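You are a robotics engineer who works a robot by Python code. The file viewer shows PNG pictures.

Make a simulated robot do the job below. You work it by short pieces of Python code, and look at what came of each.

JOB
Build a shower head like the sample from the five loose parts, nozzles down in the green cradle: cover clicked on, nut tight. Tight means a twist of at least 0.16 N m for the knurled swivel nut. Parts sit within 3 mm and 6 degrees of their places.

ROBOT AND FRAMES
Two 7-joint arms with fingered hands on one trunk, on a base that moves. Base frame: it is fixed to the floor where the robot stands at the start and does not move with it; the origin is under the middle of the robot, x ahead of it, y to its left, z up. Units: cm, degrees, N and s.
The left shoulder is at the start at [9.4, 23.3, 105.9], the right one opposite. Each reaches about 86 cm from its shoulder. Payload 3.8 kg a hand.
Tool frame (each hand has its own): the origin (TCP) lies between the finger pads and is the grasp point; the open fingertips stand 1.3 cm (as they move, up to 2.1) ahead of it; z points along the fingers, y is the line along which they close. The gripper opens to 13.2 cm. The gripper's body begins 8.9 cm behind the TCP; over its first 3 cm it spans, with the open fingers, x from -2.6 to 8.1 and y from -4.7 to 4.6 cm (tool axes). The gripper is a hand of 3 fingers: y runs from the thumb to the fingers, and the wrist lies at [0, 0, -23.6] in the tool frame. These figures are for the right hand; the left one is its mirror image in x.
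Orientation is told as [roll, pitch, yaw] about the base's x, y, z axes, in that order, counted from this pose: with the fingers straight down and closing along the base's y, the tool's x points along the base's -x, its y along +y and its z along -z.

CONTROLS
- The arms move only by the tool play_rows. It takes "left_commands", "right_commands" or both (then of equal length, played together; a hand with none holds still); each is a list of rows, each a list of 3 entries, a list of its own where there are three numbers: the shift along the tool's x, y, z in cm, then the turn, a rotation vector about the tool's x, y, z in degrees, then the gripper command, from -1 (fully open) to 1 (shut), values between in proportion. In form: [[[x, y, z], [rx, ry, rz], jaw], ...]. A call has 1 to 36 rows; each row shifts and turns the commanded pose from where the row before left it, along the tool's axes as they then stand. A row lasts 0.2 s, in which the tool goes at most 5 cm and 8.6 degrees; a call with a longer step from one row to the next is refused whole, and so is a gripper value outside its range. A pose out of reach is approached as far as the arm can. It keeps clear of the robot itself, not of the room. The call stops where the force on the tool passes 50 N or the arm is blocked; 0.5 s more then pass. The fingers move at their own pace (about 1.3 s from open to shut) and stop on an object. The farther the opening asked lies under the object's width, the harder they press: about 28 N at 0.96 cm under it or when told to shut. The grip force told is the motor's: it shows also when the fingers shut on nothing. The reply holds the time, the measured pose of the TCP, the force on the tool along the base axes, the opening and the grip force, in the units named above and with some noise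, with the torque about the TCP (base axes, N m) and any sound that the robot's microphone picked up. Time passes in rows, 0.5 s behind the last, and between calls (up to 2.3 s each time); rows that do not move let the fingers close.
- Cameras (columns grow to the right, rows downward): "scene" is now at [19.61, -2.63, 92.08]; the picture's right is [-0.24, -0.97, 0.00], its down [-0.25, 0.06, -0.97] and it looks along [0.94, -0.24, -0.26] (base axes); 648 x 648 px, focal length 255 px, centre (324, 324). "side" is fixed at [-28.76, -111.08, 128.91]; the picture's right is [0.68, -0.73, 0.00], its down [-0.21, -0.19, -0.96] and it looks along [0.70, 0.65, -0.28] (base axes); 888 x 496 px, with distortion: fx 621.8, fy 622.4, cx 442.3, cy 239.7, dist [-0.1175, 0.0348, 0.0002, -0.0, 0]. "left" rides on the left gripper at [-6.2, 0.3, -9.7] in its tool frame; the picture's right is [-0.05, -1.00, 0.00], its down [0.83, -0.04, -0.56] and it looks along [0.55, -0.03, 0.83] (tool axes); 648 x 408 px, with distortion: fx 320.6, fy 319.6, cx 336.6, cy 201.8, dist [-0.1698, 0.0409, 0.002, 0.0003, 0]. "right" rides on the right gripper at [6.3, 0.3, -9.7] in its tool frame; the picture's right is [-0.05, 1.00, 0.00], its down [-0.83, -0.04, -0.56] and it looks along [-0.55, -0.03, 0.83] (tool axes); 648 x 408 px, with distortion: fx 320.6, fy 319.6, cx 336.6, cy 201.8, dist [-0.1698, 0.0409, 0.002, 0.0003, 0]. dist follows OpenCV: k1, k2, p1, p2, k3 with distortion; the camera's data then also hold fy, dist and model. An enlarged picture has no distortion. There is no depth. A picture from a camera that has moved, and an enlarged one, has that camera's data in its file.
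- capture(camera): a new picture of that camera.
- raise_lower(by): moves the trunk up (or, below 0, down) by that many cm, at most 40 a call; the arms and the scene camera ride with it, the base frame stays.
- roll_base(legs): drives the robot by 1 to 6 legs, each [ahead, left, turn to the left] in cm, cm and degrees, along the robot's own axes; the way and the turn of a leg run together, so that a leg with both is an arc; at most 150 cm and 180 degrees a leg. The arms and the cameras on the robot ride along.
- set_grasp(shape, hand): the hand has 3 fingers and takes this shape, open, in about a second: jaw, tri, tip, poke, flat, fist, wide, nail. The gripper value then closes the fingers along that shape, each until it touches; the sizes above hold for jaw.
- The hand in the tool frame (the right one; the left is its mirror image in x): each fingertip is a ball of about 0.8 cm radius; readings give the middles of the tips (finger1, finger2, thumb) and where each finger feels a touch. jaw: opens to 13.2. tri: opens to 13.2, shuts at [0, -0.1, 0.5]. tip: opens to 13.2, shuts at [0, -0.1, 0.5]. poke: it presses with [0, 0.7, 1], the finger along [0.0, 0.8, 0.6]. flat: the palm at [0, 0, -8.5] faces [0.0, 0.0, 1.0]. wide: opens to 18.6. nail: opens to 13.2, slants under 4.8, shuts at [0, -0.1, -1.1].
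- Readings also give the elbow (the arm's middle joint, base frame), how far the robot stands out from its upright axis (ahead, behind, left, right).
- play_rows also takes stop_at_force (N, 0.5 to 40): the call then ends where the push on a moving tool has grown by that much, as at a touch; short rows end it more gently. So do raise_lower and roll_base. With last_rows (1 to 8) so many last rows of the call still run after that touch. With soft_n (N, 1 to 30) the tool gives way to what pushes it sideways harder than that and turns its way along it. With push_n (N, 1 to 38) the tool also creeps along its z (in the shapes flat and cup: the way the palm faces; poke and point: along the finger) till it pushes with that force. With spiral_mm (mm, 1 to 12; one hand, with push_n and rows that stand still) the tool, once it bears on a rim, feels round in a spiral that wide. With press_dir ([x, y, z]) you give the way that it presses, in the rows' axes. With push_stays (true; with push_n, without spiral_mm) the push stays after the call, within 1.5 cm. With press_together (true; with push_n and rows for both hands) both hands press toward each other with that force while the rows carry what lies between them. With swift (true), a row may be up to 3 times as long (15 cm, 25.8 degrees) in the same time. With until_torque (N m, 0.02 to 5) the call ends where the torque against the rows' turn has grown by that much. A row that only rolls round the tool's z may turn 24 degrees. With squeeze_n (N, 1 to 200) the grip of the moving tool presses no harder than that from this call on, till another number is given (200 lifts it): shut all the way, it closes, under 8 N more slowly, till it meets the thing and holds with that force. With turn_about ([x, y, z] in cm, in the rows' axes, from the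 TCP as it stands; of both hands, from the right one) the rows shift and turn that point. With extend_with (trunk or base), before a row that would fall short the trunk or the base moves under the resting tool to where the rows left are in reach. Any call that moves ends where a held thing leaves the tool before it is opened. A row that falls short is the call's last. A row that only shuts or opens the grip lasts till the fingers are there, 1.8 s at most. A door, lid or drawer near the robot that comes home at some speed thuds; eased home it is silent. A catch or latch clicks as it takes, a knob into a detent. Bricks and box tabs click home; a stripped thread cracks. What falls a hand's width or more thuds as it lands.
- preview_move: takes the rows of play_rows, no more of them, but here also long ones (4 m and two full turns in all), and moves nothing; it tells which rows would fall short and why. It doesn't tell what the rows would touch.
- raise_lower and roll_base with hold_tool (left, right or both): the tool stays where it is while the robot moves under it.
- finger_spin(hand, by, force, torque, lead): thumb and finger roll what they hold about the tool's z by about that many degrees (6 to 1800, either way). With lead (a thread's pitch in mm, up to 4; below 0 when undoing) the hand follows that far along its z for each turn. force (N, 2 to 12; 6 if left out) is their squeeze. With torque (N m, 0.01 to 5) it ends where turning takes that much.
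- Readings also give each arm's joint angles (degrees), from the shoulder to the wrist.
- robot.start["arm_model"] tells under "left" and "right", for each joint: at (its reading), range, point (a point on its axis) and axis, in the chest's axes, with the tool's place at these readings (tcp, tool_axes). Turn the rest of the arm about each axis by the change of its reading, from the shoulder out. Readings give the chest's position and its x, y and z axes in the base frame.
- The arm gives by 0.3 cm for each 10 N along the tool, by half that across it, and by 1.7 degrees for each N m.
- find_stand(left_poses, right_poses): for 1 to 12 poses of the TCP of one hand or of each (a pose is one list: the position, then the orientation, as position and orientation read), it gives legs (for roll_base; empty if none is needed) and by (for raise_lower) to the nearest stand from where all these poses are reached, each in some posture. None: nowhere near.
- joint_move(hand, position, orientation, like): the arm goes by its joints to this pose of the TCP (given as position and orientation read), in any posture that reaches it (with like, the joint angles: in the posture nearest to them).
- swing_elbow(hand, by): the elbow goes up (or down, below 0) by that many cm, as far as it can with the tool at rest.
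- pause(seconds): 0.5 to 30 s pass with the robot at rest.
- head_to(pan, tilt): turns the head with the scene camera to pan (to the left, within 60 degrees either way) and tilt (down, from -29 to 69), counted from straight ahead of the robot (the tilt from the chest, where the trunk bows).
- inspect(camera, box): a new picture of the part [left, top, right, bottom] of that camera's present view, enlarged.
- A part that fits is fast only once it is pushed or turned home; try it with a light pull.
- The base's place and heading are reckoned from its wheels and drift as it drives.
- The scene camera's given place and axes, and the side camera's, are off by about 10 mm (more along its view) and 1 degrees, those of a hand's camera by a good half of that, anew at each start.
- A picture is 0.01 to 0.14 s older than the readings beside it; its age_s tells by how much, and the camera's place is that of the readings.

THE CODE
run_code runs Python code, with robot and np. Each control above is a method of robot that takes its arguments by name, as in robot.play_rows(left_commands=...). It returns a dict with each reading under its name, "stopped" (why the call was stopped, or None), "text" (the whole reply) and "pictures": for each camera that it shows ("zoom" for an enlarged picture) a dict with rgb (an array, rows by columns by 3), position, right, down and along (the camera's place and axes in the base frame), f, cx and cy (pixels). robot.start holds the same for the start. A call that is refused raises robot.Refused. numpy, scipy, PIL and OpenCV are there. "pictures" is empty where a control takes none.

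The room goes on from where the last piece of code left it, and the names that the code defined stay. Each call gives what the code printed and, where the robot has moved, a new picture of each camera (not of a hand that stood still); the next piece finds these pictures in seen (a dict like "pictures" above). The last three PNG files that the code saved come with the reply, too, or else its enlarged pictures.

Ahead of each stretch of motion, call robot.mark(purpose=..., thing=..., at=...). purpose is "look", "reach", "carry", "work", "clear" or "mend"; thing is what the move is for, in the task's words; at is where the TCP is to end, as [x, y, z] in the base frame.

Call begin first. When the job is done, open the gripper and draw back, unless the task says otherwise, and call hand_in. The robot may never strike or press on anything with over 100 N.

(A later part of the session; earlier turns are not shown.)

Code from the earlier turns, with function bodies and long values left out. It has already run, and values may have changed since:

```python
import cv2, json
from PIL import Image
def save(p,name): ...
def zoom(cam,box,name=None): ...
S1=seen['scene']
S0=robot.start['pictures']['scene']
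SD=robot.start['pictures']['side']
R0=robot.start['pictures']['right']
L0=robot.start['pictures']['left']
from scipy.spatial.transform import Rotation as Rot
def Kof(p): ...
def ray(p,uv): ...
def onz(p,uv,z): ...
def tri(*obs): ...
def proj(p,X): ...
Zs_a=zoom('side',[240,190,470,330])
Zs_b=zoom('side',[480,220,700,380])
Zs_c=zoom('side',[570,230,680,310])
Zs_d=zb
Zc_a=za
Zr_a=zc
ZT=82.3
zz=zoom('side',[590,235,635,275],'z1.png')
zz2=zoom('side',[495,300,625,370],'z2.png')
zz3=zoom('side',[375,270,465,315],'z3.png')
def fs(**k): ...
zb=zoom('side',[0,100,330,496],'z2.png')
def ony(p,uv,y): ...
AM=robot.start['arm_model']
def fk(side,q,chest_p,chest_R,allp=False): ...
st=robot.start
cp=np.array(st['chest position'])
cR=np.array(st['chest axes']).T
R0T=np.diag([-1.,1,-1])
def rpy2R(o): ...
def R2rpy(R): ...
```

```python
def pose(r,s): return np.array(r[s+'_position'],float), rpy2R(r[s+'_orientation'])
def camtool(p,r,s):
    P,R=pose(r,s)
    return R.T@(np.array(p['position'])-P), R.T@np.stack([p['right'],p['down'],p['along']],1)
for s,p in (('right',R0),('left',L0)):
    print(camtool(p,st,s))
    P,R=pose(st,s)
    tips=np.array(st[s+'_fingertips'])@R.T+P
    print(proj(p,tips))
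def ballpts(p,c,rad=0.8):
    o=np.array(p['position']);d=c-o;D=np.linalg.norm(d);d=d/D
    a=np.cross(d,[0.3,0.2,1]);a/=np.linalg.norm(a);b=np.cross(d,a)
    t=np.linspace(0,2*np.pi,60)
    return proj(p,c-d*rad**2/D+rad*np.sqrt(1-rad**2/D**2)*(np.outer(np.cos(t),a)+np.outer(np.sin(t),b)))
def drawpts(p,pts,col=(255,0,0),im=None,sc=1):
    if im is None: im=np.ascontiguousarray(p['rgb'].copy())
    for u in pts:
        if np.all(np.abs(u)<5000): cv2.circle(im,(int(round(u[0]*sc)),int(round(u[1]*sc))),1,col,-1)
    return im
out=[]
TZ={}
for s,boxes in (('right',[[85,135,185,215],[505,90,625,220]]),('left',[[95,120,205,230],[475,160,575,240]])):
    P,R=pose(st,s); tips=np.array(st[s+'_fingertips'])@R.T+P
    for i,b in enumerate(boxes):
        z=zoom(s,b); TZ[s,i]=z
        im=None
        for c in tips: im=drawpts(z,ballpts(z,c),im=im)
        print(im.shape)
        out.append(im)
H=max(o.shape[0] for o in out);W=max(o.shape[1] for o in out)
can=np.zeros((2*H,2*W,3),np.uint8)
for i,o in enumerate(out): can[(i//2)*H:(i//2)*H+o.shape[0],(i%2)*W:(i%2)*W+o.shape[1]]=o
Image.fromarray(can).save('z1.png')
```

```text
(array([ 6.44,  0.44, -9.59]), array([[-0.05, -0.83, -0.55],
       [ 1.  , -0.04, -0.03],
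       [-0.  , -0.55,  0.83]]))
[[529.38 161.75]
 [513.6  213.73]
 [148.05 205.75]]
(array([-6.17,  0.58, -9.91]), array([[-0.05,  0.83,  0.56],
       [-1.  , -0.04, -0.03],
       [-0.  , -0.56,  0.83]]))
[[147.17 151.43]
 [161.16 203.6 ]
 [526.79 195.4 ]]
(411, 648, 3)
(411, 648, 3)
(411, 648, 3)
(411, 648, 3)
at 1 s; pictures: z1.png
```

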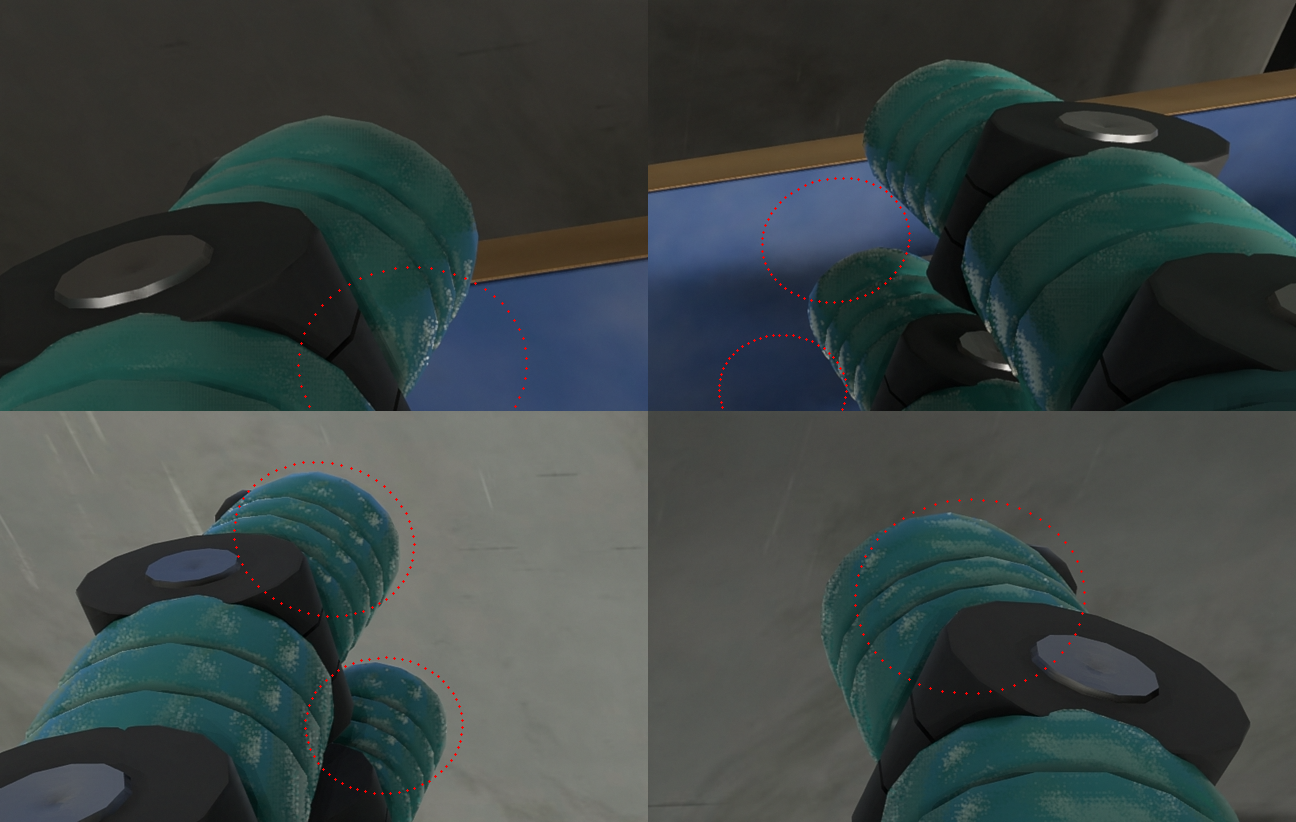

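```python
LOG=[]
def brief(r,sides=('left','right')):
    s=f"t={r['time']} stopped={r['stopped']}"
    for h in sides:
        s+=f"\n {h}: P={r[h+'_position']} O={r[h+'_orientation']} F={r[h+'_wrist_force']} T={r[h+'_torque']} gap={r[h+'_finger_gap']} grip={r[h+'_gripper_force']} q={r[h+'_joint angles']} tips={r[h+'_fingertips']}"
    extra=[l for l in r['text'].split('\n') if not any(l.startswith(k) for k in ('time','left_pos','left_ori','left_wr','left_tor','left_finger_gap','left_fingertips','left_gr','left_sh','left_jo','left_el','right_pos','right_ori','right_wr','right_tor','right_finger_gap','right_fingertips','right_gr','right_sh','right_jo','right_el','trunk tr','stands','chest','head pan','robot x'))]
    print(s+('\n '+' | '.join(extra) if extra else ''))
robot.mark(purpose="reach", thing="the shower head's frame", at=[43.5,-30,117])
r=robot.raise_lower(by=12)
print(r['text'])
c1=robot.capture(camera='right'); V=[('right',c1['pictures']['right'],c1)]
print(c1.keys())
r=robot.roll_base(legs=[[10,-13,4]])
r=robot.head_to(pan=-32,tilt=25)
print(r['text']); last=r
```

```text
time: 3.6
left_position: [43.13, 9.52, 117.33]
left_orientation: [0.1, 0.1, 0.0]
left_wrist_force: [-0.5, -0.7, -0.5]
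left_torque: [-0.01, -0.01, 0.01]
left_finger_gap: 13.18
left_gripper_force: 0.1
left_shape: jaw
left_fingertips: [[-1.15, 7.42, 0.47], [1.23, 7.44, 0.48], [-0.01, -7.49, 0.41]]
left_joint angles: [106.9, 48.1, -52.5, 92.6, -73.6, 114.4, -16.2]
left_elbow: [32.73, 34.56, 128.2]
right_position: [32.08, -18.96, 116.89]
right_orientation: [0.1, 0.3, -0.1]
right_wrist_force: [0.7, 0.4, -0.3]
right_torque: [0.01, 0.02, 0.01]
right_finger_gap: 13.21
right_gripper_force: 0.1
right_shape: jaw
right_fingertips: [[1.16, 7.36, 0.5], [-1.26, 7.36, 0.54], [0.02, -7.43, 0.36]]
right_joint angles: [97.0, 68.1, -38.7, 120.2, 120.9, -115.0, -5.9]
right_elbow: [27.02, -44.82, 126.78]
trunk travel left (down, up): [-47.0, 1.2]
robot x, y, heading: [-0.02, -0.27, 0.2]
stands out: [51.9, 28.0, 41.7, 52.3]
chest position: [-0.67, 0.02, 117.37]
chest axes: [[0.9836, 0.0, -0.1804], [0.0, 1.0, 0.0001], [0.1804, -0.0001, 0.9836]]
head pan, tilt: [25.1, 12.0]
dict_keys(['stopped', 'text', 'taken', 'pictures'])
time: 6.8
left_position: [52.51, -0.14, 117.55]
left_orientation: [0.0, 0.0, 4.0]
left_wrist_force: [0.0, 0.0, -0.2]
left_torque: [0.02, 0.02, 0.0]
left_finger_gap: 13.18
left_gripper_force: 0.1
left_shape: jaw
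left_fingertips: [[-1.15, 7.42, 0.47], [1.23, 7.44, 0.48], [-0.01, -7.49, 0.41]]
left_joint angles: [107.0, 48.2, -52.5, 92.7, -73.6, 114.4, -16.1]
left_elbow: [40.75, 24.01, 128.1]
right_position: [43.66, -29.43, 117.19]
right_orientation: [0.2, -0.1, 3.8]
right_wrist_force: [0.3, 0.1, 0.7]
right_torque: [0.02, 0.0, 0.03]
right_finger_gap: 13.21
right_gripper_force: 0.1
right_shape: jaw
right_fingertips: [[1.16, 7.36, 0.5], [-1.26, 7.36, 0.54], [0.02, -7.43, 0.36]]
right_joint angles: [97.2, 68.1, -38.7, 120.3, 120.9, -115.0, -5.8]
right_elbow: [40.3, -55.55, 126.85]
trunk travel left (down, up): [-47.0, 1.2]
robot x, y, heading: [10.75, -12.77, 4.1]
stands out: [51.6, 28.0, 41.7, 52.3]
chest position: [9.66, -12.72, 117.38]
chest axes: [[0.9816, 0.068, -0.1785], [-0.0691, 0.9976, 0.0], [0.1781, 0.0124, 0.9839]]
head pan, tilt: [-32.0, 25.1]
at 7 s; pictures: scene, right, left, side
```

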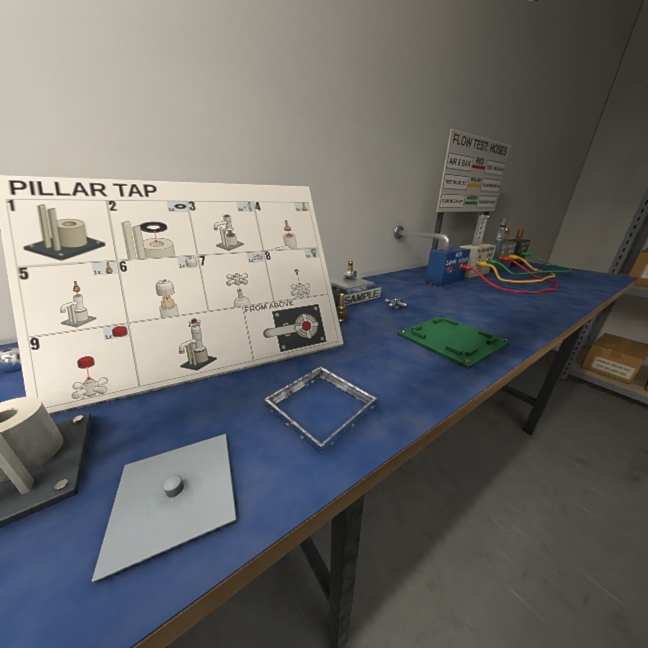

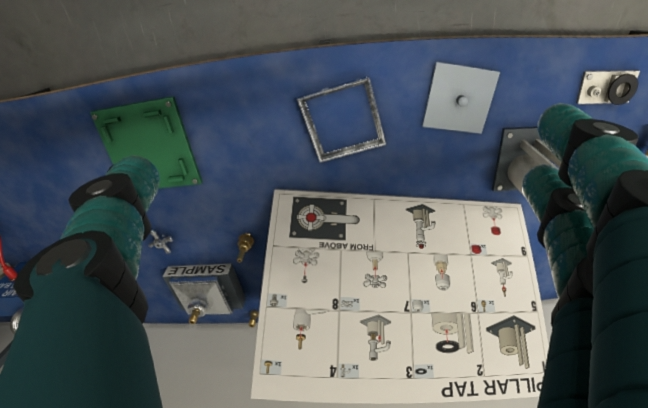

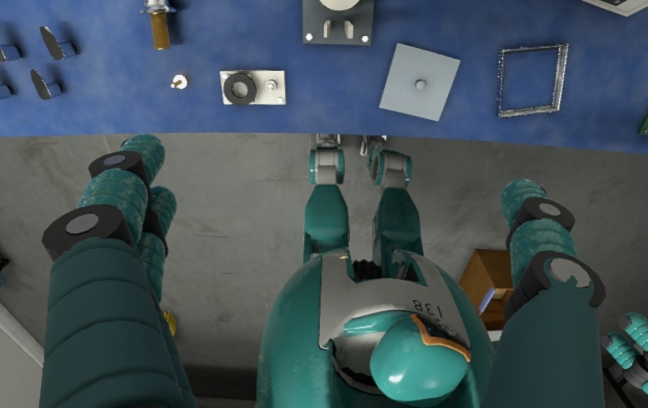

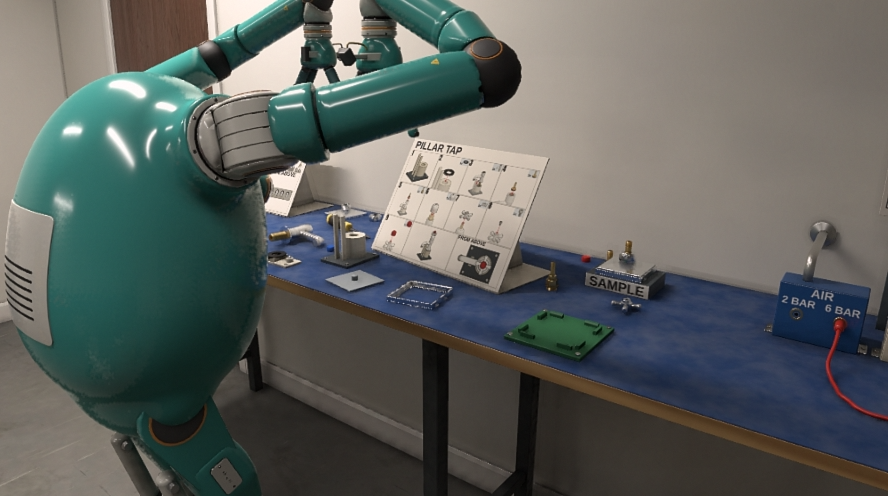

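```python
VB={}
def grab(name,cam,box,rd=None,fn=None):
    z=zoom(cam,box) if box is not None else robot.capture(camera=cam)['pictures'][cam]
    VB[name]=dict(cam=cam,p=z,r=rd or last)
    if fn: save(z,fn)
    return z
VB['R1']=dict(cam='right',p=seen['right'],r=last); VB['L1']=dict(cam='left',p=seen['left'],r=last); VB['S2']=dict(cam='scene',p=seen['scene'],r=last)
grab('R1a','right',[285,50,510,175],fn='z1.png')
grab('L1a','left',[370,25,580,135],fn='z2.png')
grab('R1b','right',[70,85,230,195],fn='z3.png')
for k in ('R1','L1'):
    print(camtool(VB[k]['p'],last,VB[k]['cam']))
print([ony(SD,u,-17) for u in [(268,200),(267,260),(262,310),(245,350),(215,400),(260,490)]])
```

```text
(array([ 6.32,  0.41, -9.48]), array([[-0.05, -0.83, -0.55],
       [ 1.  , -0.04, -0.03],
       [ 0.  , -0.56,  0.83]]))
(array([-6.26,  0.34, -9.82]), array([[-0.05,  0.83,  0.55],
       [-1.  , -0.04, -0.03],
       [ 0.  , -0.55,  0.83]]))
[array([ 27.48, -17.  , 105.29]), array([ 26.31, -17.  ,  94.54]), array([ 24.4, -17. ,  85.5]), array([ 20.21, -17.  ,  79.  ]), array([ 13.34, -17.  ,  71.64]), array([ 19.86, -17.  ,  48.71])]
at 7 s; pictures: z1.png, z2.png, z3.png
```

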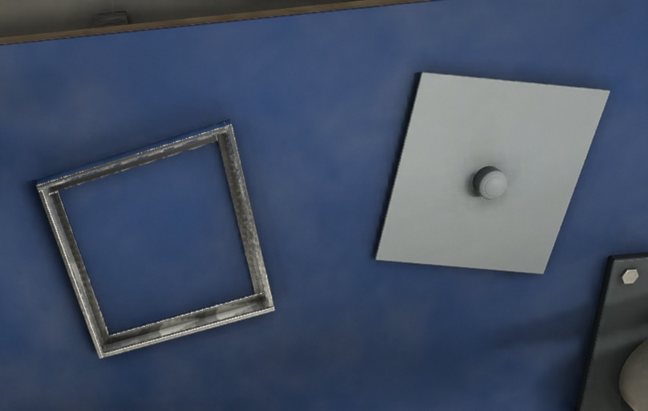

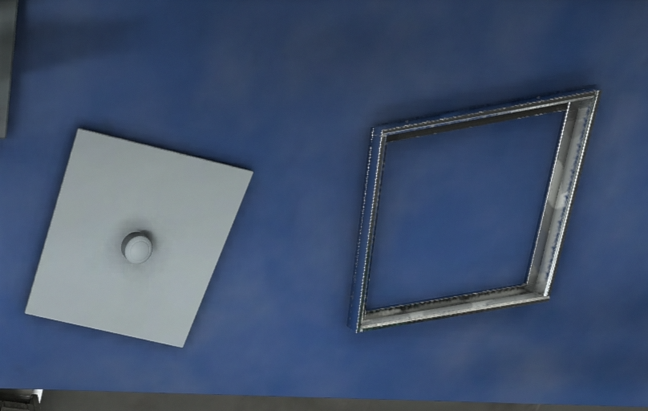

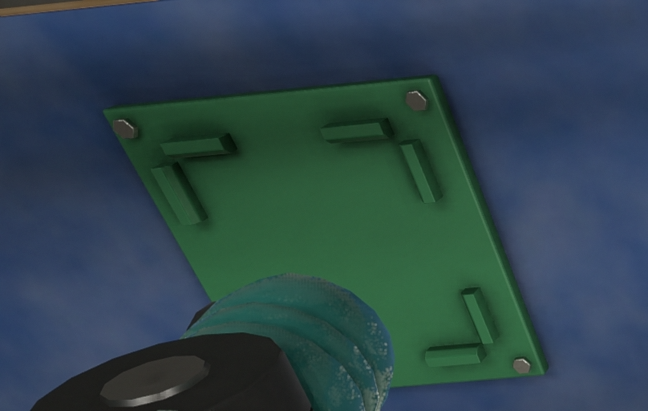

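```python
grab('S2a','scene',[70,410,260,600],fn='z1.png')
grab('S2b','scene',[255,345,390,470],fn='z2.png')
grab('R1c','right',[160,250,280,340],fn='z3.png')
```

```text
at 7 s; pictures: z1.png, z2.png, z3.png
```

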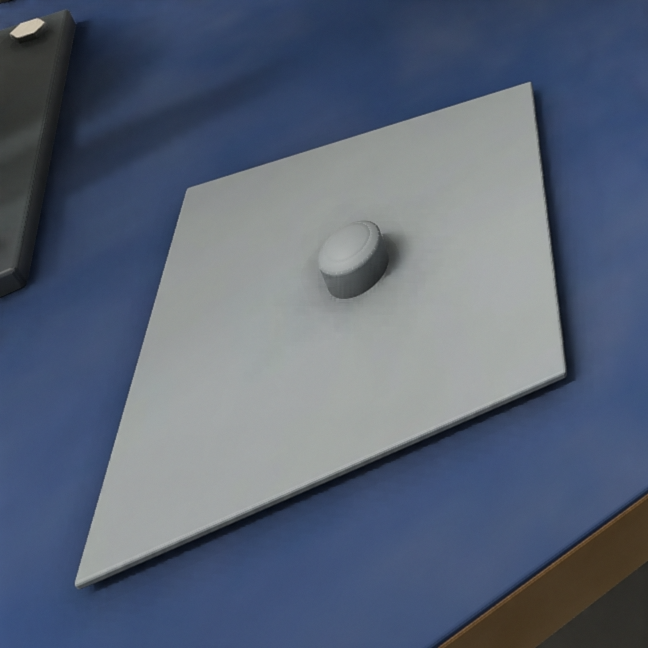

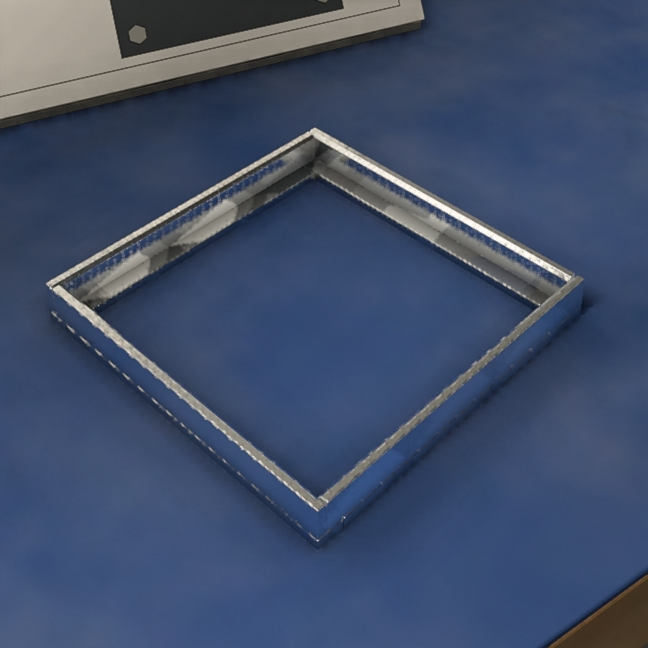

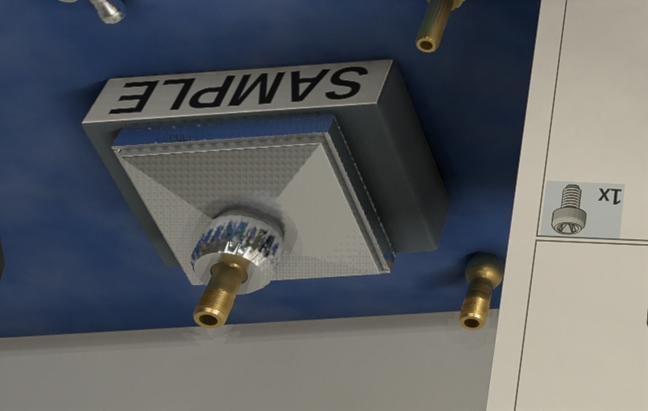

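```python
from scipy.optimize import least_squares
VIEWS={}
def addview(name,cam,p,stand,key,r=None): VIEWS[name]=dict(cam=cam,p=p,stand=stand,key=key,r=r)
addview('Zs_a','side',Zs_a,'W','side'); addview('zz2','side',zz2,'W','side'); addview('zz3','side',zz3,'W','side')
addview('Zs_d','side',Zs_d,'W','side'); addview('zz','side',zz,'W','side'); addview('SD','side',SD,'W','side')
addview('Zr_a','right',Zr_a,0,'R0',st)
for k in ('R1a','R1b','R1c','R1'): addview(k,'right',VB[k]['p'],1,'R1',last)
for k in ('L1a','L1'): addview(k,'left',VB[k]['p'],1,'L1',last)
for k in ('S2a','S2b','S2'): addview(k,'scene',VB[k]['p'],1,'S2',last)
addview('Zc_a','scene',Zc_a,0,'S1',st)
OBS=[]
def ob(view,obj,pts,sig=1.5):
    for i,u in enumerate(pts):
        if u is not None: OBS.append((view,obj,i,np.array(u,float),sig))
ob('Zs_a','plate',[(344,316),(463,283),(553,320),(428,358)])
ob('Zr_a','plate',[(586,82),(553,222),(392,220),(403,77)])
ob('R1a','plate',[(610,91),(543,274),(377,260),(422,72)])
ob('L1a','plate',[(25,313),(78,128),(253,172),(183,347)])
ob('S2a','plate',[(76,583),(187,188),(531,82),(565,375)],2)
ob('zz3','frame',[(116,284),(351,128),(773,200),(562,365)],2)
ob('Zr_a','frame',[(229,132),(302,265),(151,307),(62,188)],2)
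ob('R1a','frame',[(232,125),(274,309),(101,357),(37,186)],2)
ob('L1a','frame',[(359,331),(382,131),(599,91),(549,298)],2)
ob('S2b','frame',[(49,286),(315,128),(584,279),(320,508)],2)
ob('zz2','bolts',[(101,233),(338,76),(773,193),(563,373)])
ob('R1b','bolts',[(416,100),(521,367),None,(123,129)])
ob('zz','stemtop',[(415,196)],2); ob('R1c','stemtop',[(472,322)],2)
ob('zz','samptop',[(654,78)],2); ob('R1c','samptop',[(208,319)],2)
OBJ={'plate':[49.8,-11.6,82.9,-3,9.3],'frame':[53.5,-28.2,83.5,17.5,10.0],'bolts':[58,-58.5,83.2,5,12.6],'stemtop':[96,-47,86.6],'samptop':[88.3,-55.5,91.6]}
SQ=np.array([[-1,1],[1,1],[1,-1],[-1,-1]])*0.5
def objpt(v,i):
    if len(v)==3: return np.array(v)
    a=np.radians(v[3]);c,s=np.cos(a),np.sin(a);x,y=SQ[i]*v[4]
    return np.array([v[0]+c*x-s*y,v[1]+s*x+c*y,v[2]])
# fingertip silhouettes: (view pic, side, tip(tool), pts)
SIL=[]
def sil(p,s,r,k,pts):
    for u in pts: SIL.append((p,s,np.array(r[s+'_fingertips'][k]),np.array(u,float)))
sil(TZ['right',0],'right',st,2,[(270,127),(325,116),(380,124),(430,150),(465,195),(477,240)])
sil(TZ['right',1],'right',st,0,[(x-648,y) for x,y in [(863,135),(872,102),(905,72),(950,59),(990,66)]])
sil(TZ['right',1],'right',st,1,[(x-648,y) for x,y in [(808,310),(816,282),(845,258),(885,248)]])
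sil(TZ['left',0],'left',st,0,[(x,y-411) for x,y in [(265,482),(310,472),(355,482),(388,510),(399,545)]])
sil(TZ['left',0],'left',st,1,[(x,y-411) for x,y in [(378,662),(415,674),(440,697),(446,725)]])
sil(TZ['left',1],'left',st,2,[(x-648,y-411) for x,y in [(822,610),(830,567),(860,538),(905,517),(950,513),(995,525)]])
def orth(M):
    U,_,Vt=np.linalg.svd(M); return U@Vt
def nomcam(right,along,down): return orth(np.stack([right,down,along],1))
MOUNT={}
for s,p in (('right',R0),('left',L0)):
    t,Rc=camtool(p,st,s)
MOUNT['right']=(np.array([6.3,0.3,-9.7]),orth((camtool(R0,st,'right')[1]+camtool(VB['R1']['p'],last,'right')[1])))
MOUNT['left']=(np.array([-6.2,0.3,-9.7]),orth((camtool(L0,st,'left')[1]+camtool(VB['L1']['p'],last,'left')[1])))
CAL={c:np.zeros(6) for c in ('right','left','scene','side')}
STAND={0:np.zeros(3)}; REF=1; STANDC={0:(0,0),1:(10.75,-12.77)}
KEYN={}
def rv(v): return Rot.from_rotvec(np.radians(v)).as_matrix()
def normuv(p,uv):
    if 'dist' in p: return cv2.undistortPointsIter(np.array(uv,float).reshape(1,1,2),Kof(p),np.array(p['dist'],float),None,None,(3,100,1e-9)).ravel()
    return np.array([(uv[0]-p['cx'])/p['f'],(uv[1]-p['cy'])/p['f']])
def truecam(p,cam,cal=None,kn=None,sd=None,sc=None):
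    cal=CAL[cam] if cal is None else cal
    Rc=orth(np.stack([p['right'],p['down'],p['along']],1)); o=np.array(p['position'],float)
    o=o+Rc@cal[:3]; Rc=Rc@rv(cal[3:])
    if kn is not None: o=o+kn[:3]; Rc=rv(kn[3:])@Rc
    if sd is not None:
        Rz=rv([0,0,sd[2]]); c=np.array([sc[0],sc[1],0.]); o=Rz@(o-c)+c+np.array([sd[0],sd[1],0]); Rc=Rz@Rc
    return o,Rc
def fix(p,cam,key=None,stand=None):
    o,Rc=truecam(p,cam,kn=KEYN.get(key),sd=STAND.get(stand) if stand!=REF else None,sc=STANDC.get(stand))
    q=dict(p); q.update(position=o,right=Rc[:,0],down=Rc[:,1],along=Rc[:,2]); return q
def fv(name):
    v=VIEWS[name]; return fix(v['p'],v['cam'],v['key'],v['stand'])
RAD=[0.8]; EXTRA=[]
def ba(verbose=True,usesil=True):
    keys=sorted({VIEWS[o[0]]['key'] for o in OBS}-{'side'}); stands=sorted({VIEWS[o[0]]['stand'] for o in OBS if VIEWS[o[0]]['stand'] not in ('W',REF)})
    objs=sorted({o[1] for o in OBS}); cams=list(CAL)
    idx={};x0=[]
    def reg(k,v): idx[k]=slice(len(x0),len(x0)+len(v)); x0.extend(list(v))
    for c in cams: reg(('c',c),CAL[c])
    for k in keys: reg(('k',k),KEYN.get(k,np.zeros(6)))
    for s in stands: reg(('s',s),STAND.get(s,np.zeros(3)))
    for o in objs: reg(('o',o),OBJ[o])
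    reg('rad',RAD)
    nuv=[normuv(VIEWS[o[0]]['p'],o[3]) for o in OBS]
    sn=[np.append(normuv(s[0],s[3]),1) for s in SIL]; sn=[d/np.linalg.norm(d) for d in sn]
    def res(x,split=False):
        R=[];cache={}
        for o,n in zip(OBS,nuv):
            v=VIEWS[o[0]];k=v['key']
            if k not in cache:
                cache[k]=truecam(v['p'],v['cam'],x[idx['c',v['cam']]],x[idx['k',k]] if k!='side' else None,x[idx['s',v['stand']]] if v['stand'] in stands else None,STANDC.get(v['stand']))
            c,Rc=cache[k];X=Rc.T@(objpt(x[idx['o',o[1]]],o[2])-c)
            R.extend((X[:2]/X[2]-n)*v['p']['f']/o[4])
        n1=len(R)
        mc={}
        for s in ('left','right'):
            t,Rm=MOUNT[s];cal=x[idx['c',s]];mc[s]=(t+Rm@cal[:3],Rm@rv(cal[3:]))
        if usesil:
          for s,d in zip(SIL,sn):
            t,Rm=mc[s[1]];dd=Rm@d;w=s[2]-t
            R.append((np.linalg.norm(w-dd*(w@dd))-x[idx['rad']][0])/0.04)
        n2=len(R)
        for c in cams:
            sg=np.array([1,1,1.5,1,1,1.])*(0.7 if c in('left','right') else 1.3 if c=='side' else 1)
            R.extend(x[idx['c',c]]/sg)
        for k in keys: R.extend(x[idx['k',k]]/np.array([.06,.06,.06,.08,.08,.08]))
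        for s in stands: R.extend(x[idx['s',s]]/np.array([1.0,1.0,1.0]))
        R.append((x[idx['rad']][0]-0.8)/0.05)
        for f in EXTRA: R.extend(f({o:x[idx['o',o]] for o in objs}))
        return (np.array(R),n1,n2) if split else np.array(R)
    sol=least_squares(res,np.array(x0,float),loss='soft_l1',f_scale=2.0)
    x=sol.x; cov=np.linalg.pinv(sol.jac.T@sol.jac); sd=np.sqrt(np.diag(cov))
    for c in cams: CAL[c]=x[idx['c',c]]
    for k in keys: KEYN[k]=x[idx['k',k]]
    for s in stands: STAND[s]=x[idx['s',s]]
    for o in objs: OBJ[o]=x[idx['o',o]]
    RAD[0]=x[idx['rad']][0]
    R,n1,n2=res(x,True)
    if verbose:
        print('rms pts',np.sqrt(np.mean(R[:n1]**2)),'sil',np.sqrt(np.mean(R[n1:n2]**2)) if n2>n1 else 0,'rad',RAD)
        for k,sl in idx.items():
            if k!='rad' and not (k[0]=='o' and k[1].startswith('_')): print(k,x[sl],'+-',sd[sl])
        for o,e in zip(OBS,R[:n1].reshape(-1,2)):
            if np.linalg.norm(e)>2.5: print('  big',o[:3],e)
ba()
```

```text
rms pts 31.578896421651983 sil 0.5810212257125412 rad [np.float64(0.7803419133569768)]
('c', 'right') [-0.28  0.9   1.43  0.22  0.17  0.12] +- [0.07 0.05 0.04 0.22 0.23 0.12]
('c', 'left') [-0.12  0.13 -0.32  0.26  0.24 -0.17] +- [0.08 0.07 0.04 0.3  0.25 0.11]
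('c', 'scene') [-2.21  0.23 -1.39  4.71  2.53 -3.89] +- [0.52 0.59 0.66 1.78 0.73 0.99]
('c', 'side') [-0.3  -0.53  0.95 -0.47  0.22 -0.09] +- [0.41 0.35 0.81 0.15 0.21 0.14]
('k', 'L1') [ 0.    0.01  0.01  0.01 -0.    0.03] +- [0.06 0.06 0.06 0.08 0.08 0.08]
('k', 'R0') [ 0.   -0.    0.02 -0.01 -0.01 -0.  ] +- [0.06 0.06 0.06 0.08 0.08 0.08]
('k', 'R1') [-0.   -0.01 -0.03  0.01  0.02 -0.02] +- [0.06 0.06 0.06 0.08 0.08 0.08]
('k', 'S2') [ 0.    0.01  0.   -0.02 -0.   -0.  ] +- [0.06 0.06 0.06 0.08 0.08 0.08]
('s', 0) [ 0.04 -0.11 -0.14] +- [0.19 0.27 0.27]
('o', 'bolts') [ 57.81 -58.59  83.22   5.85  12.69] +- [0.19 0.32 0.27 0.23 0.1 ]
('o', 'frame') [ 53.94 -28.36  83.31  17.02   9.77] +- [0.15 0.15 0.27 0.26 0.07]
('o', 'plate') [ 50.37 -12.02  82.57  -4.15   9.23] +- [0.15 0.13 0.27 0.24 0.06]
('o', 'samptop') [ 88.24 -55.5   91.89] +- [0.4  0.33 0.26]
('o', 'stemtop') [ 97.28 -46.81  85.79] +- [0.48 0.3  0.3 ]
  big ('Zs_a', 'plate', 0) [-2.86  0.64]
  big ('S2a', 'plate', 0) [  0.34 -10.65]
  big ('S2a', 'plate', 2) [-0.99  9.57]
  big ('S2b', 'frame', 0) [123.67 132.92]
  big ('S2b', 'frame', 1) [-134.66  100.47]
  big ('S2b', 'frame', 2) [-141.48  -38.72]
  big ('S2b', 'frame', 3) [114.11 -75.69]
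at 7 s; pictures: none, as the robot has not moved
```

```python
OBS[:]=[o for o in OBS if o[0]!='S2b']
ob('S2b','frame',[(320,508),(49,286),(315,128),(584,279)],2)
CAL['scene']=np.zeros(6)
ba()
print('frame bottom',tri((fv('zz3'),(562,422)),(fv('S2b'),(582,312))), tri((fv('zz3'),(117,338)),(fv('S2b'),(318,547))))
print('knob top',tri((fv('S2a'),(349,246)),(fv('R1a'),(493,185)),(fv('L1a'),(138,250)),(fv('Zs_a'),(447,301))))
```

```text
rms pts 0.45980458250557055 sil 0.5861810434915933 rad [np.float64(0.7798016216005709)]
('c', 'right') [-0.22  0.9   1.42  0.23 -0.05  0.07] +- [0.06 0.05 0.04 0.22 0.22 0.12]
('c', 'left') [-0.16  0.13 -0.32  0.28  0.35 -0.14] +- [0.07 0.07 0.04 0.29 0.24 0.11]
('c', 'scene') [-0.64 -0.27  0.96  0.28  0.41  0.02] +- [0.21 0.24 0.14 0.3  0.29 0.25]
('c', 'side') [ 0.02 -0.32  0.33 -0.39  0.13 -0.11] +- [0.39 0.34 0.76 0.14 0.2  0.14]
('k', 'L1') [ 0.    0.01 -0.    0.01 -0.01  0.02] +- [0.06 0.06 0.06 0.08 0.08 0.08]
('k', 'R0') [ 0.    0.    0.02 -0.01 -0.01 -0.  ] +- [0.06 0.06 0.06 0.08 0.08 0.08]
('k', 'R1') [-0.01 -0.01 -0.02  0.01  0.01 -0.02] +- [0.06 0.06 0.06 0.08 0.08 0.08]
('k', 'S2') [ 0.  0.  0. -0. -0. -0.] +- [0.06 0.06 0.06 0.08 0.08 0.08]
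('s', 0) [ 0.09  0.04 -0.31] +- [0.18 0.26 0.26]
('o', 'bolts') [ 57.87 -58.86  83.13   5.9   12.76] +- [0.18 0.3  0.26 0.22 0.09]
('o', 'frame') [ 53.94 -28.49  83.24  17.63   9.89] +- [0.15 0.14 0.26 0.21 0.06]
('o', 'plate') [ 50.4  -12.11  82.51  -4.5    9.15] +- [0.14 0.12 0.27 0.21 0.06]
('o', 'samptop') [ 88.38 -55.72  91.88] +- [0.37 0.31 0.25]
('o', 'stemtop') [ 97.38 -47.02  85.79] +- [0.46 0.29 0.29]
frame bottom (array([ 50.69, -34.76,  82.11]), [0.0, 0.0]) (array([ 47.74, -25.23,  82.07]), [0.03, 0.03])
knob top (array([ 50.39, -12.11,  83.58]), [0.02, 0.06, 0.04, 0.05])
at 7 s; pictures: none, as the robot has not moved
```

```python
from scipy.spatial.transform import Slerp
from scipy.interpolate import PchipInterpolator
JAW={'left':-1.0,'right':-1.0}
def g2j(g): return float(np.clip(1-g/6.6,-1,1))
def asR(o): 
    o=np.array(o,float); return o if o.shape==(3,3) else rpy2R(o)
def path(P0,R0_,wps,rnd=4.0):
    # dense, corner-rounded path through waypoints [(P,ori)]
    Ps=[np.array(P0,float)]+[np.array(w[0],float) for w in wps]; Rs=[R0_]+[asR(w[1]) for w in wps]
    seg=[max(np.linalg.norm(Ps[i+1]-Ps[i]),np.degrees(Rot.from_matrix(Rs[i].T@Rs[i+1]).magnitude())*5/8.6,1e-3) for i in range(len(wps))]
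    s=np.concatenate([[0],np.cumsum(seg)])
    sl=Slerp(s,Rot.from_matrix(np.array(Rs))); Ps=np.array(Ps)
    def lin(u): return np.array([np.interp(u,s,Ps[:,k]) for k in range(3)])
    def f(u):
        u=min(max(u,0),s[-1]); P=lin(u)
        for i in range(1,len(s)-1):
            r_=min(rnd,seg[i-1]/2,seg[i]/2)
            if abs(u-s[i])<r_:
                t=(u-s[i]+r_)/(2*r_); P=(1-t)**2*lin(s[i]-r_)+2*t*(1-t)*Ps[i]+t*t*lin(s[i]+r_)
        return P,sl(u).as_matrix()
    return f,s[-1]
def prof(n):
    if n<=2: return np.arange(1,n+1)/n
    k=max(1,min(3,n//3)); v=np.array([min(1,(i+1)/(k+1),(n-i)/(k+1)) for i in range(n)]); return np.cumsum(v)/v.sum()
def nrows(L,v):
    for n in range(1,200):
        if np.diff(np.concatenate([[0],prof(n)])).max()*L<=v: return n
def mkrows(s,wps,n=None,v=3.5,jaw=None,jspan=(0,1),start=None,rnd=4.0):
    P,R=start if start is not None else pose(last,s)
    f,L=path(P,R,wps,rnd)
    n=n or nrows(L,v); rows=[]; j0=JAW[s]; j1=j0 if jaw is None else jaw
    for i,u in enumerate(prof(n)):
        Pn,Rn=f(u*L); a=np.clip(((i+1)/n-jspan[0])/(jspan[1]-jspan[0]),0,1)
        rows.append([(R.T@(Pn-P)).round(4).tolist(),np.degrees(Rot.from_matrix(R.T@Rn).as_rotvec()).round(4).tolist(),float(j0+(j1-j0)*a)]); P,R=Pn,Rn
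    return rows
def play(left=None,right=None,quiet=False,**k):
    global last
    a={}
    if left is not None: a['left_commands']=left
    if right is not None: a['right_commands']=right
    r=robot.play_rows(**a,**k); last=r
    if left is not None: JAW['left']=left[-1][2]
    if right is not None: JAW['right']=right[-1][2]
    if not quiet: brief(r,[s for s,x in (('left',left),('right',right)) if x is not None])
    return r
def prev(left=None,right=None):
    a={}
    if left is not None: a['left_commands']=left
    if right is not None: a['right_commands']=right
    t=robot.preview_move(**a)['text']; print(t); return t
def still(s,n,jaw=None): return [[[0,0,0],[0,0,0],JAW[s] if jaw is None else jaw] for _ in range(n)]
F=OBJ['frame']
rr=mkrows('right',[([F[0],F[1],90],[0,0,F[3]])],jaw=g2j(11.6))
ll=mkrows('left',[([52,22,108],[0,0,4])],n=len(rr))
print(len(rr)); prev(ll,rr)
```

```text
12
every row is in reach
left fingertips at the last pose, as now bent (base frame): [[52.8, 29.4, 107.6], [50.4, 29.3, 107.5], [52.6, 14.5, 107.6]]
right fingertips at the last pose, as now bent (base frame): [[50.5, -21.8, 89.4], [52.8, -21.1, 89.4], [56.2, -35.6, 89.5]]
at 7 s; pictures: scene, side
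```

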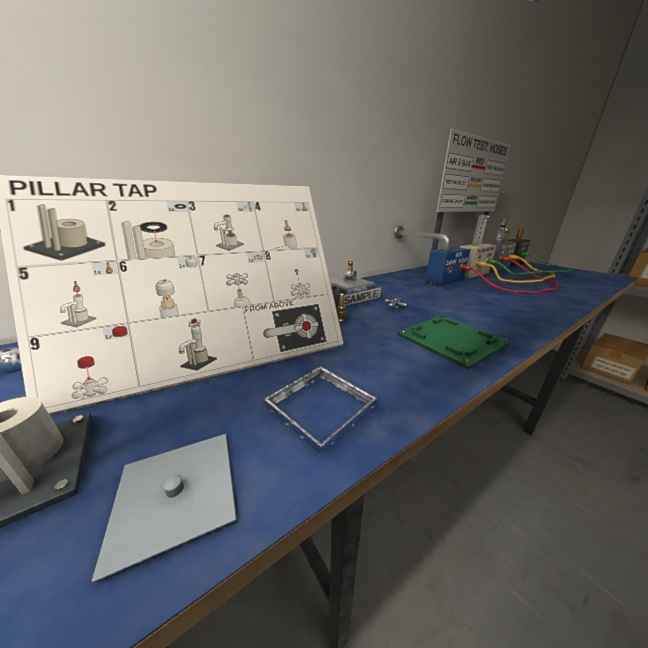

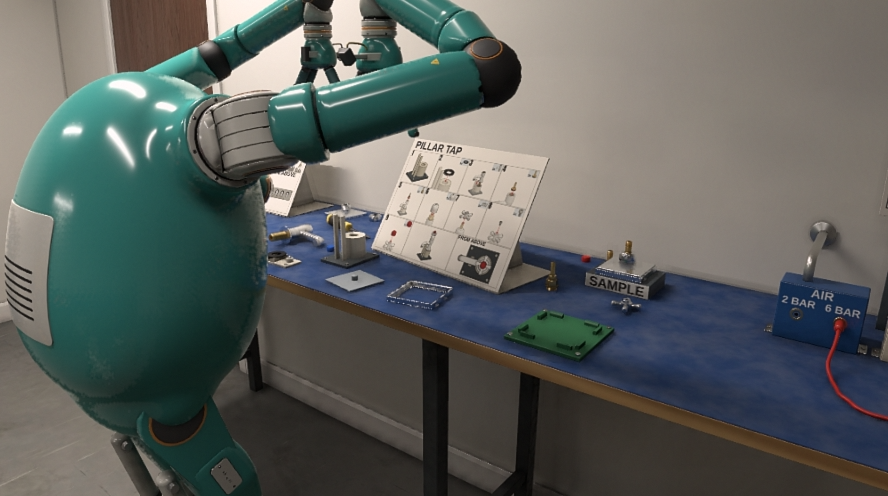

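```python
robot.mark(purpose="reach", thing="the shower head's frame", at=[F[0],F[1],90])
r=play(ll,rr); print(r['text'])
```

```text
t=9.7 stopped=None
 left: P=[52.11, 21.98, 107.98] O=[0.0, 0.0, 4.0] F=[0.4, 0.2, -0.3] T=[0.02, 0.02, 0.0] gap=13.18 grip=0.0 q=[97.0, 83.4, -68.5, 103.5, -73.9, 97.1, -46.4] tips=[[-1.15, 7.42, 0.47], [1.23, 7.44, 0.48], [-0.01, -7.49, 0.41]]
 right: P=[53.87, -28.39, 89.91] O=[-0.4, 0.1, 17.6] F=[0.1, 0.0, -1.1] T=[0.0, 0.01, -0.06] gap=11.55 grip=0.0 q=[78.6, 62.1, -68.9, 112.7, 84.7, -85.5, -36.4] tips=[[1.2, 6.47, 0.54], [-1.22, 6.53, 0.54], [-0.02, -6.66, 0.45]]
 left joints allow a turn about the tool's z of: [120.0, -220.0] | right joints allow a turn about the tool's z of: [210.0, -130.0]
time: 9.7
left_position: [52.11, 21.98, 107.98]
left_orientation: [0.0, 0.0, 4.0]
left_wrist_force: [0.4, 0.2, -0.3]
left_torque: [0.02, 0.02, 0.0]
left_finger_gap: 13.18
left_gripper_force: 0.0
left_shape: jaw
left_fingertips: [[-1.15, 7.42, 0.47], [1.23, 7.44, 0.48], [-0.01, -7.49, 0.41]]
left_joint angles: [97.0, 83.4, -68.5, 103.5, -73.9, 97.1, -46.4]
left_elbow: [27.64, 38.69, 127.19]
right_position: [53.87, -28.39, 89.91]
right_orientation: [-0.4, 0.1, 17.6]
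right_wrist_force: [0.1, 0.0, -1.1]
right_torque: [0.0, 0.01, -0.06]
right_finger_gap: 11.55
right_gripper_force: 0.0
right_shape: jaw
right_fingertips: [[1.2, 6.47, 0.54], [-1.22, 6.53, 0.54], [-0.02, -6.66, 0.45]]
right_joint angles: [78.6, 62.1, -68.9, 112.7, 84.7, -85.5, -36.4]
right_elbow: [41.59, -55.55, 116.62]
left joints allow a turn about the tool's z of: [120.0, -220.0]
right joints allow a turn about the tool's z of: [210.0, -130.0]
trunk travel left (down, up): [-47.0, 1.2]
robot x, y, heading: [10.75, -12.77, 4.1]
stands out: [52.7, 28.0, 57.0, 51.2]
chest position: [9.67, -12.73, 117.36]
chest axes: [[0.9814, 0.068, -0.1794], [-0.0691, 0.9976, 0.0], [0.179, 0.0124, 0.9838]]
head pan, tilt: [-32.0, 25.1]
at 10 s; pictures: scene, right, left, side
```

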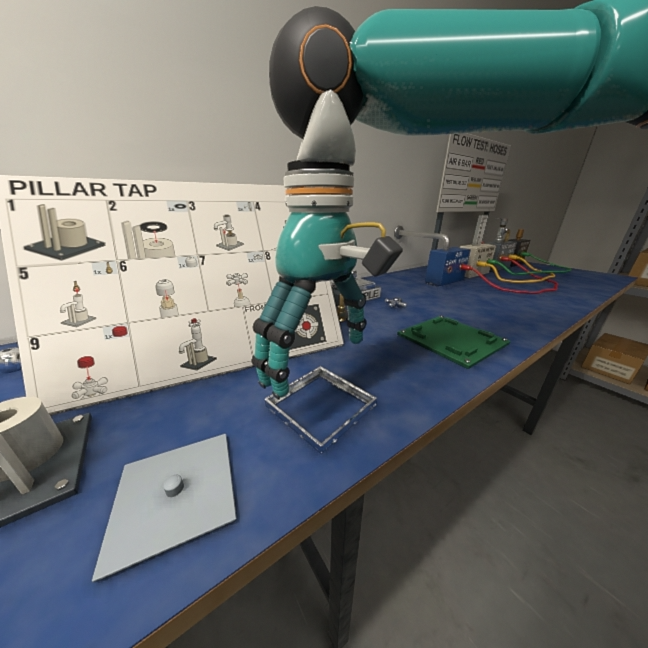

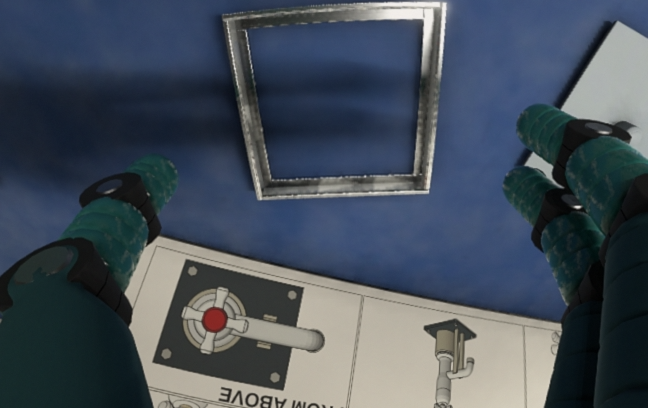

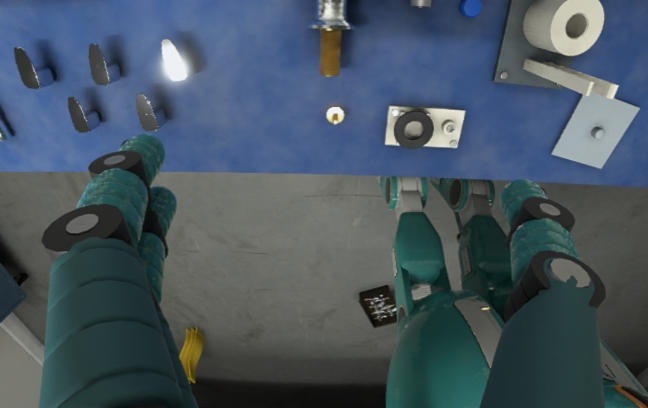

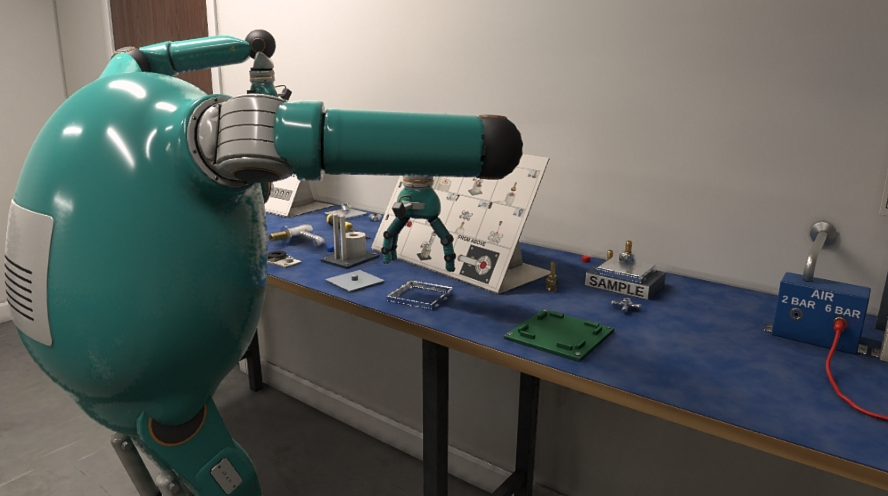

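```python
def shot(name,cam,box,key,fn=None,stand=None):
    z=zoom(cam,box) if box is not None else robot.capture(camera=cam)['pictures'][cam]
    addview(name,cam,z,'W' if cam=='side' else (REF if stand is None else stand),'side' if cam=='side' else key,last)
    if fn: save(z,fn)
    return z
def overlay(name,pts3,fn,balls=(),col=(255,0,0)):
    q=fv(name); im=np.ascontiguousarray(q['rgb'].copy())
    if len(pts3):
        for u in proj(q,np.array(pts3)):
            if np.all(np.abs(u)<5000): cv2.drawMarker(im,(int(round(u[0])),int(round(u[1]))),col,cv2.MARKER_CROSS,9,1)
    for c in balls: im=drawpts(q,ballpts(q,np.array(c),RAD[0]),im=im)
    Image.fromarray(im).save(fn)
def tipsW(s,r=None):
    r=r or last; P,R=pose(r,s); return np.array(r[s+'_fingertips'])@R.T+P
shot('R2a','right',[190,0,490,210],'R2'); overlay('R2a',[objpt(OBJ['frame'],i) for i in range(4)],'z1.png')
shot('D2a','side',[360,225,480,315],'side'); overlay('D2a',[objpt(OBJ['frame'],i) for i in range(4)],'z2.png',tipsW('right'))
shot('S3a','scene',[235,300,395,460],'S3'); overlay('S3a',[objpt(OBJ['frame'],i) for i in range(4)],'z3.png',tipsW('right'))
print(camtool(VIEWS['R2a']['p'],last,'right'))
```

```text
(array([ 6.41,  0.35, -9.65]), array([[-0.05, -0.83, -0.56],
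       [ 1.  , -0.04, -0.03],
       [-0.  , -0.56,  0.83]]))
at 10 s; pictures: z1.png, z2.png, z3.png
```

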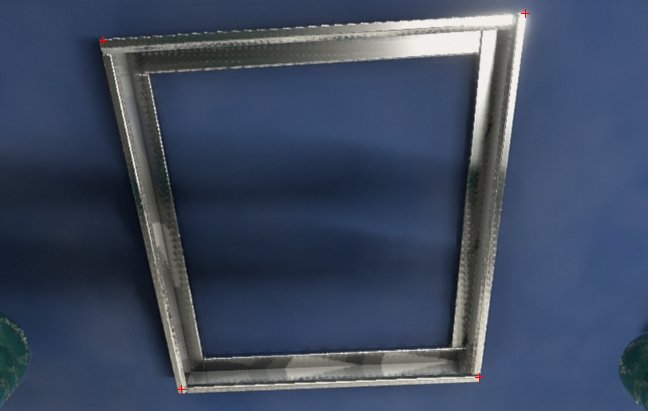

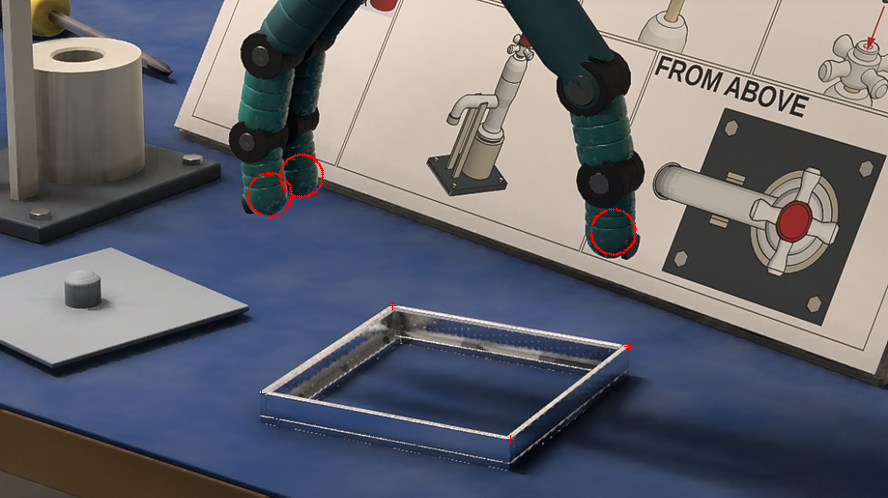

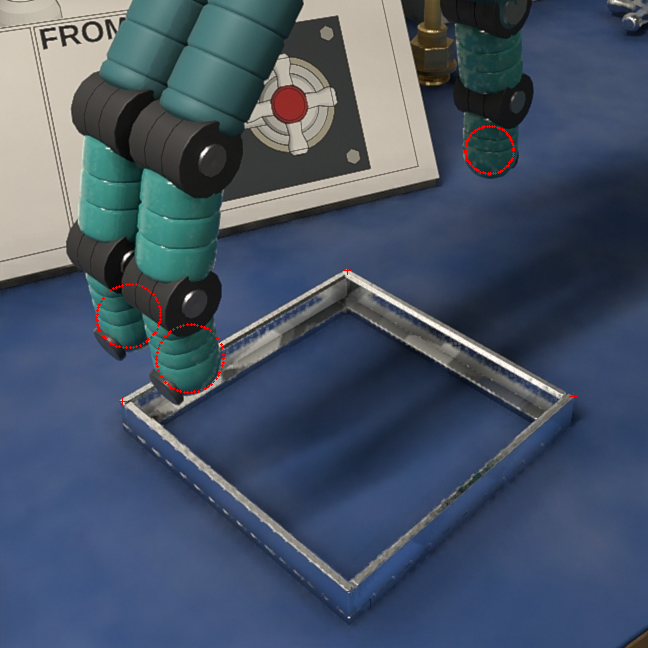

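```python
ob('R2a','frame',[(524,13),(479,382),(178,393),(100,41)],2)
ob('S3a','frame',[(351,589),(122,402),(347,272),(573,398)],2)
ob('D2a','frame',[(261,393),(393,307),(629,346),(510,438)],2)
FIXED={}
def known(view,name,X,uv,sig=2.5,tol=0.07):
    if name not in FIXED:
        FIXED[name]=np.array(X); OBJ[name]=np.array(X,float)
        EXTRA.append(lambda o,name=name,tol=tol:(o[name]-FIXED[name])/tol if name in o else [])
    ob(view,name,[uv],sig)
T=tipsW('right')
known('D2a','_t2a',T[0],(266,195)); known('D2a','_t2c',T[2],(610,234)); 
known('S3a','_t2a',T[0],(187,361),3); known('S3a','_t2c',T[2],(490,152))
ba()
print('frame bottom',tri((fv('zz3'),(562,422)),(fv('S2b'),(582,312))), tri((fv('zz3'),(117,338)),(fv('S2b'),(318,547))))
```

```text
rms pts 0.4627111120430373 sil 0.6000060740312405 rad [np.float64(0.7858200103257512)]
('c', 'right') [-0.21  0.88  1.43  0.15 -0.11  0.04] +- [0.05 0.04 0.04 0.14 0.16 0.11]
('c', 'left') [-0.19  0.13 -0.31  0.29  0.48 -0.11] +- [0.05 0.06 0.04 0.21 0.17 0.11]
('c', 'scene') [-0.63 -0.26  0.97  0.5   0.43  0.04] +- [0.15 0.15 0.1  0.25 0.24 0.21]
('c', 'side') [ 0.07 -0.3   0.33 -0.35  0.14 -0.12] +- [0.36 0.29 0.39 0.13 0.17 0.12]
('k', 'L1') [ 0.    0.   -0.    0.   -0.01  0.02] +- [0.06 0.06 0.06 0.08 0.08 0.08]
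('k', 'R0') [ 0.    0.    0.02 -0.01 -0.01 -0.  ] +- [0.06 0.06 0.06 0.08 0.08 0.08]
('k', 'R1') [ 0.   -0.01 -0.    0.01 -0.   -0.01] +- [0.05 0.06 0.05 0.08 0.07 0.08]
('k', 'R2') [ 0.   -0.   -0.05 -0.01  0.01 -0.  ] +- [0.05 0.05 0.06 0.08 0.08 0.08]
('k', 'S2') [ 0.01 -0.   -0.    0.01  0.01 -0.01] +- [0.05 0.05 0.05 0.08 0.07 0.07]
('k', 'S3') [-0.    0.    0.   -0.01 -0.01  0.  ] +- [0.05 0.05 0.05 0.08 0.07 0.07]
('s', 0) [ 0.15  0.02 -0.32] +- [0.15 0.25 0.25]
('o', 'bolts') [ 57.93 -58.89  83.19   5.89  12.76] +- [0.11 0.11 0.11 0.21 0.05]
('o', 'frame') [ 53.99 -28.54  83.32  17.61   9.9 ] +- [0.06 0.05 0.07 0.17 0.03]
('o', 'plate') [ 50.44 -12.17  82.59  -4.48   9.14] +- [0.07 0.06 0.09 0.2  0.03]
('o', 'samptop') [ 88.44 -55.76  91.97] +- [0.23 0.15 0.13]
('o', 'stemtop') [ 97.44 -47.05  85.89] +- [0.29 0.15 0.16]
frame bottom (array([ 50.74, -34.8 ,  82.19]), [0.01, 0.01]) (array([ 47.79, -25.28,  82.15]), [0.02, 0.02])
at 10 s; pictures: none, as the robot has not moved
```

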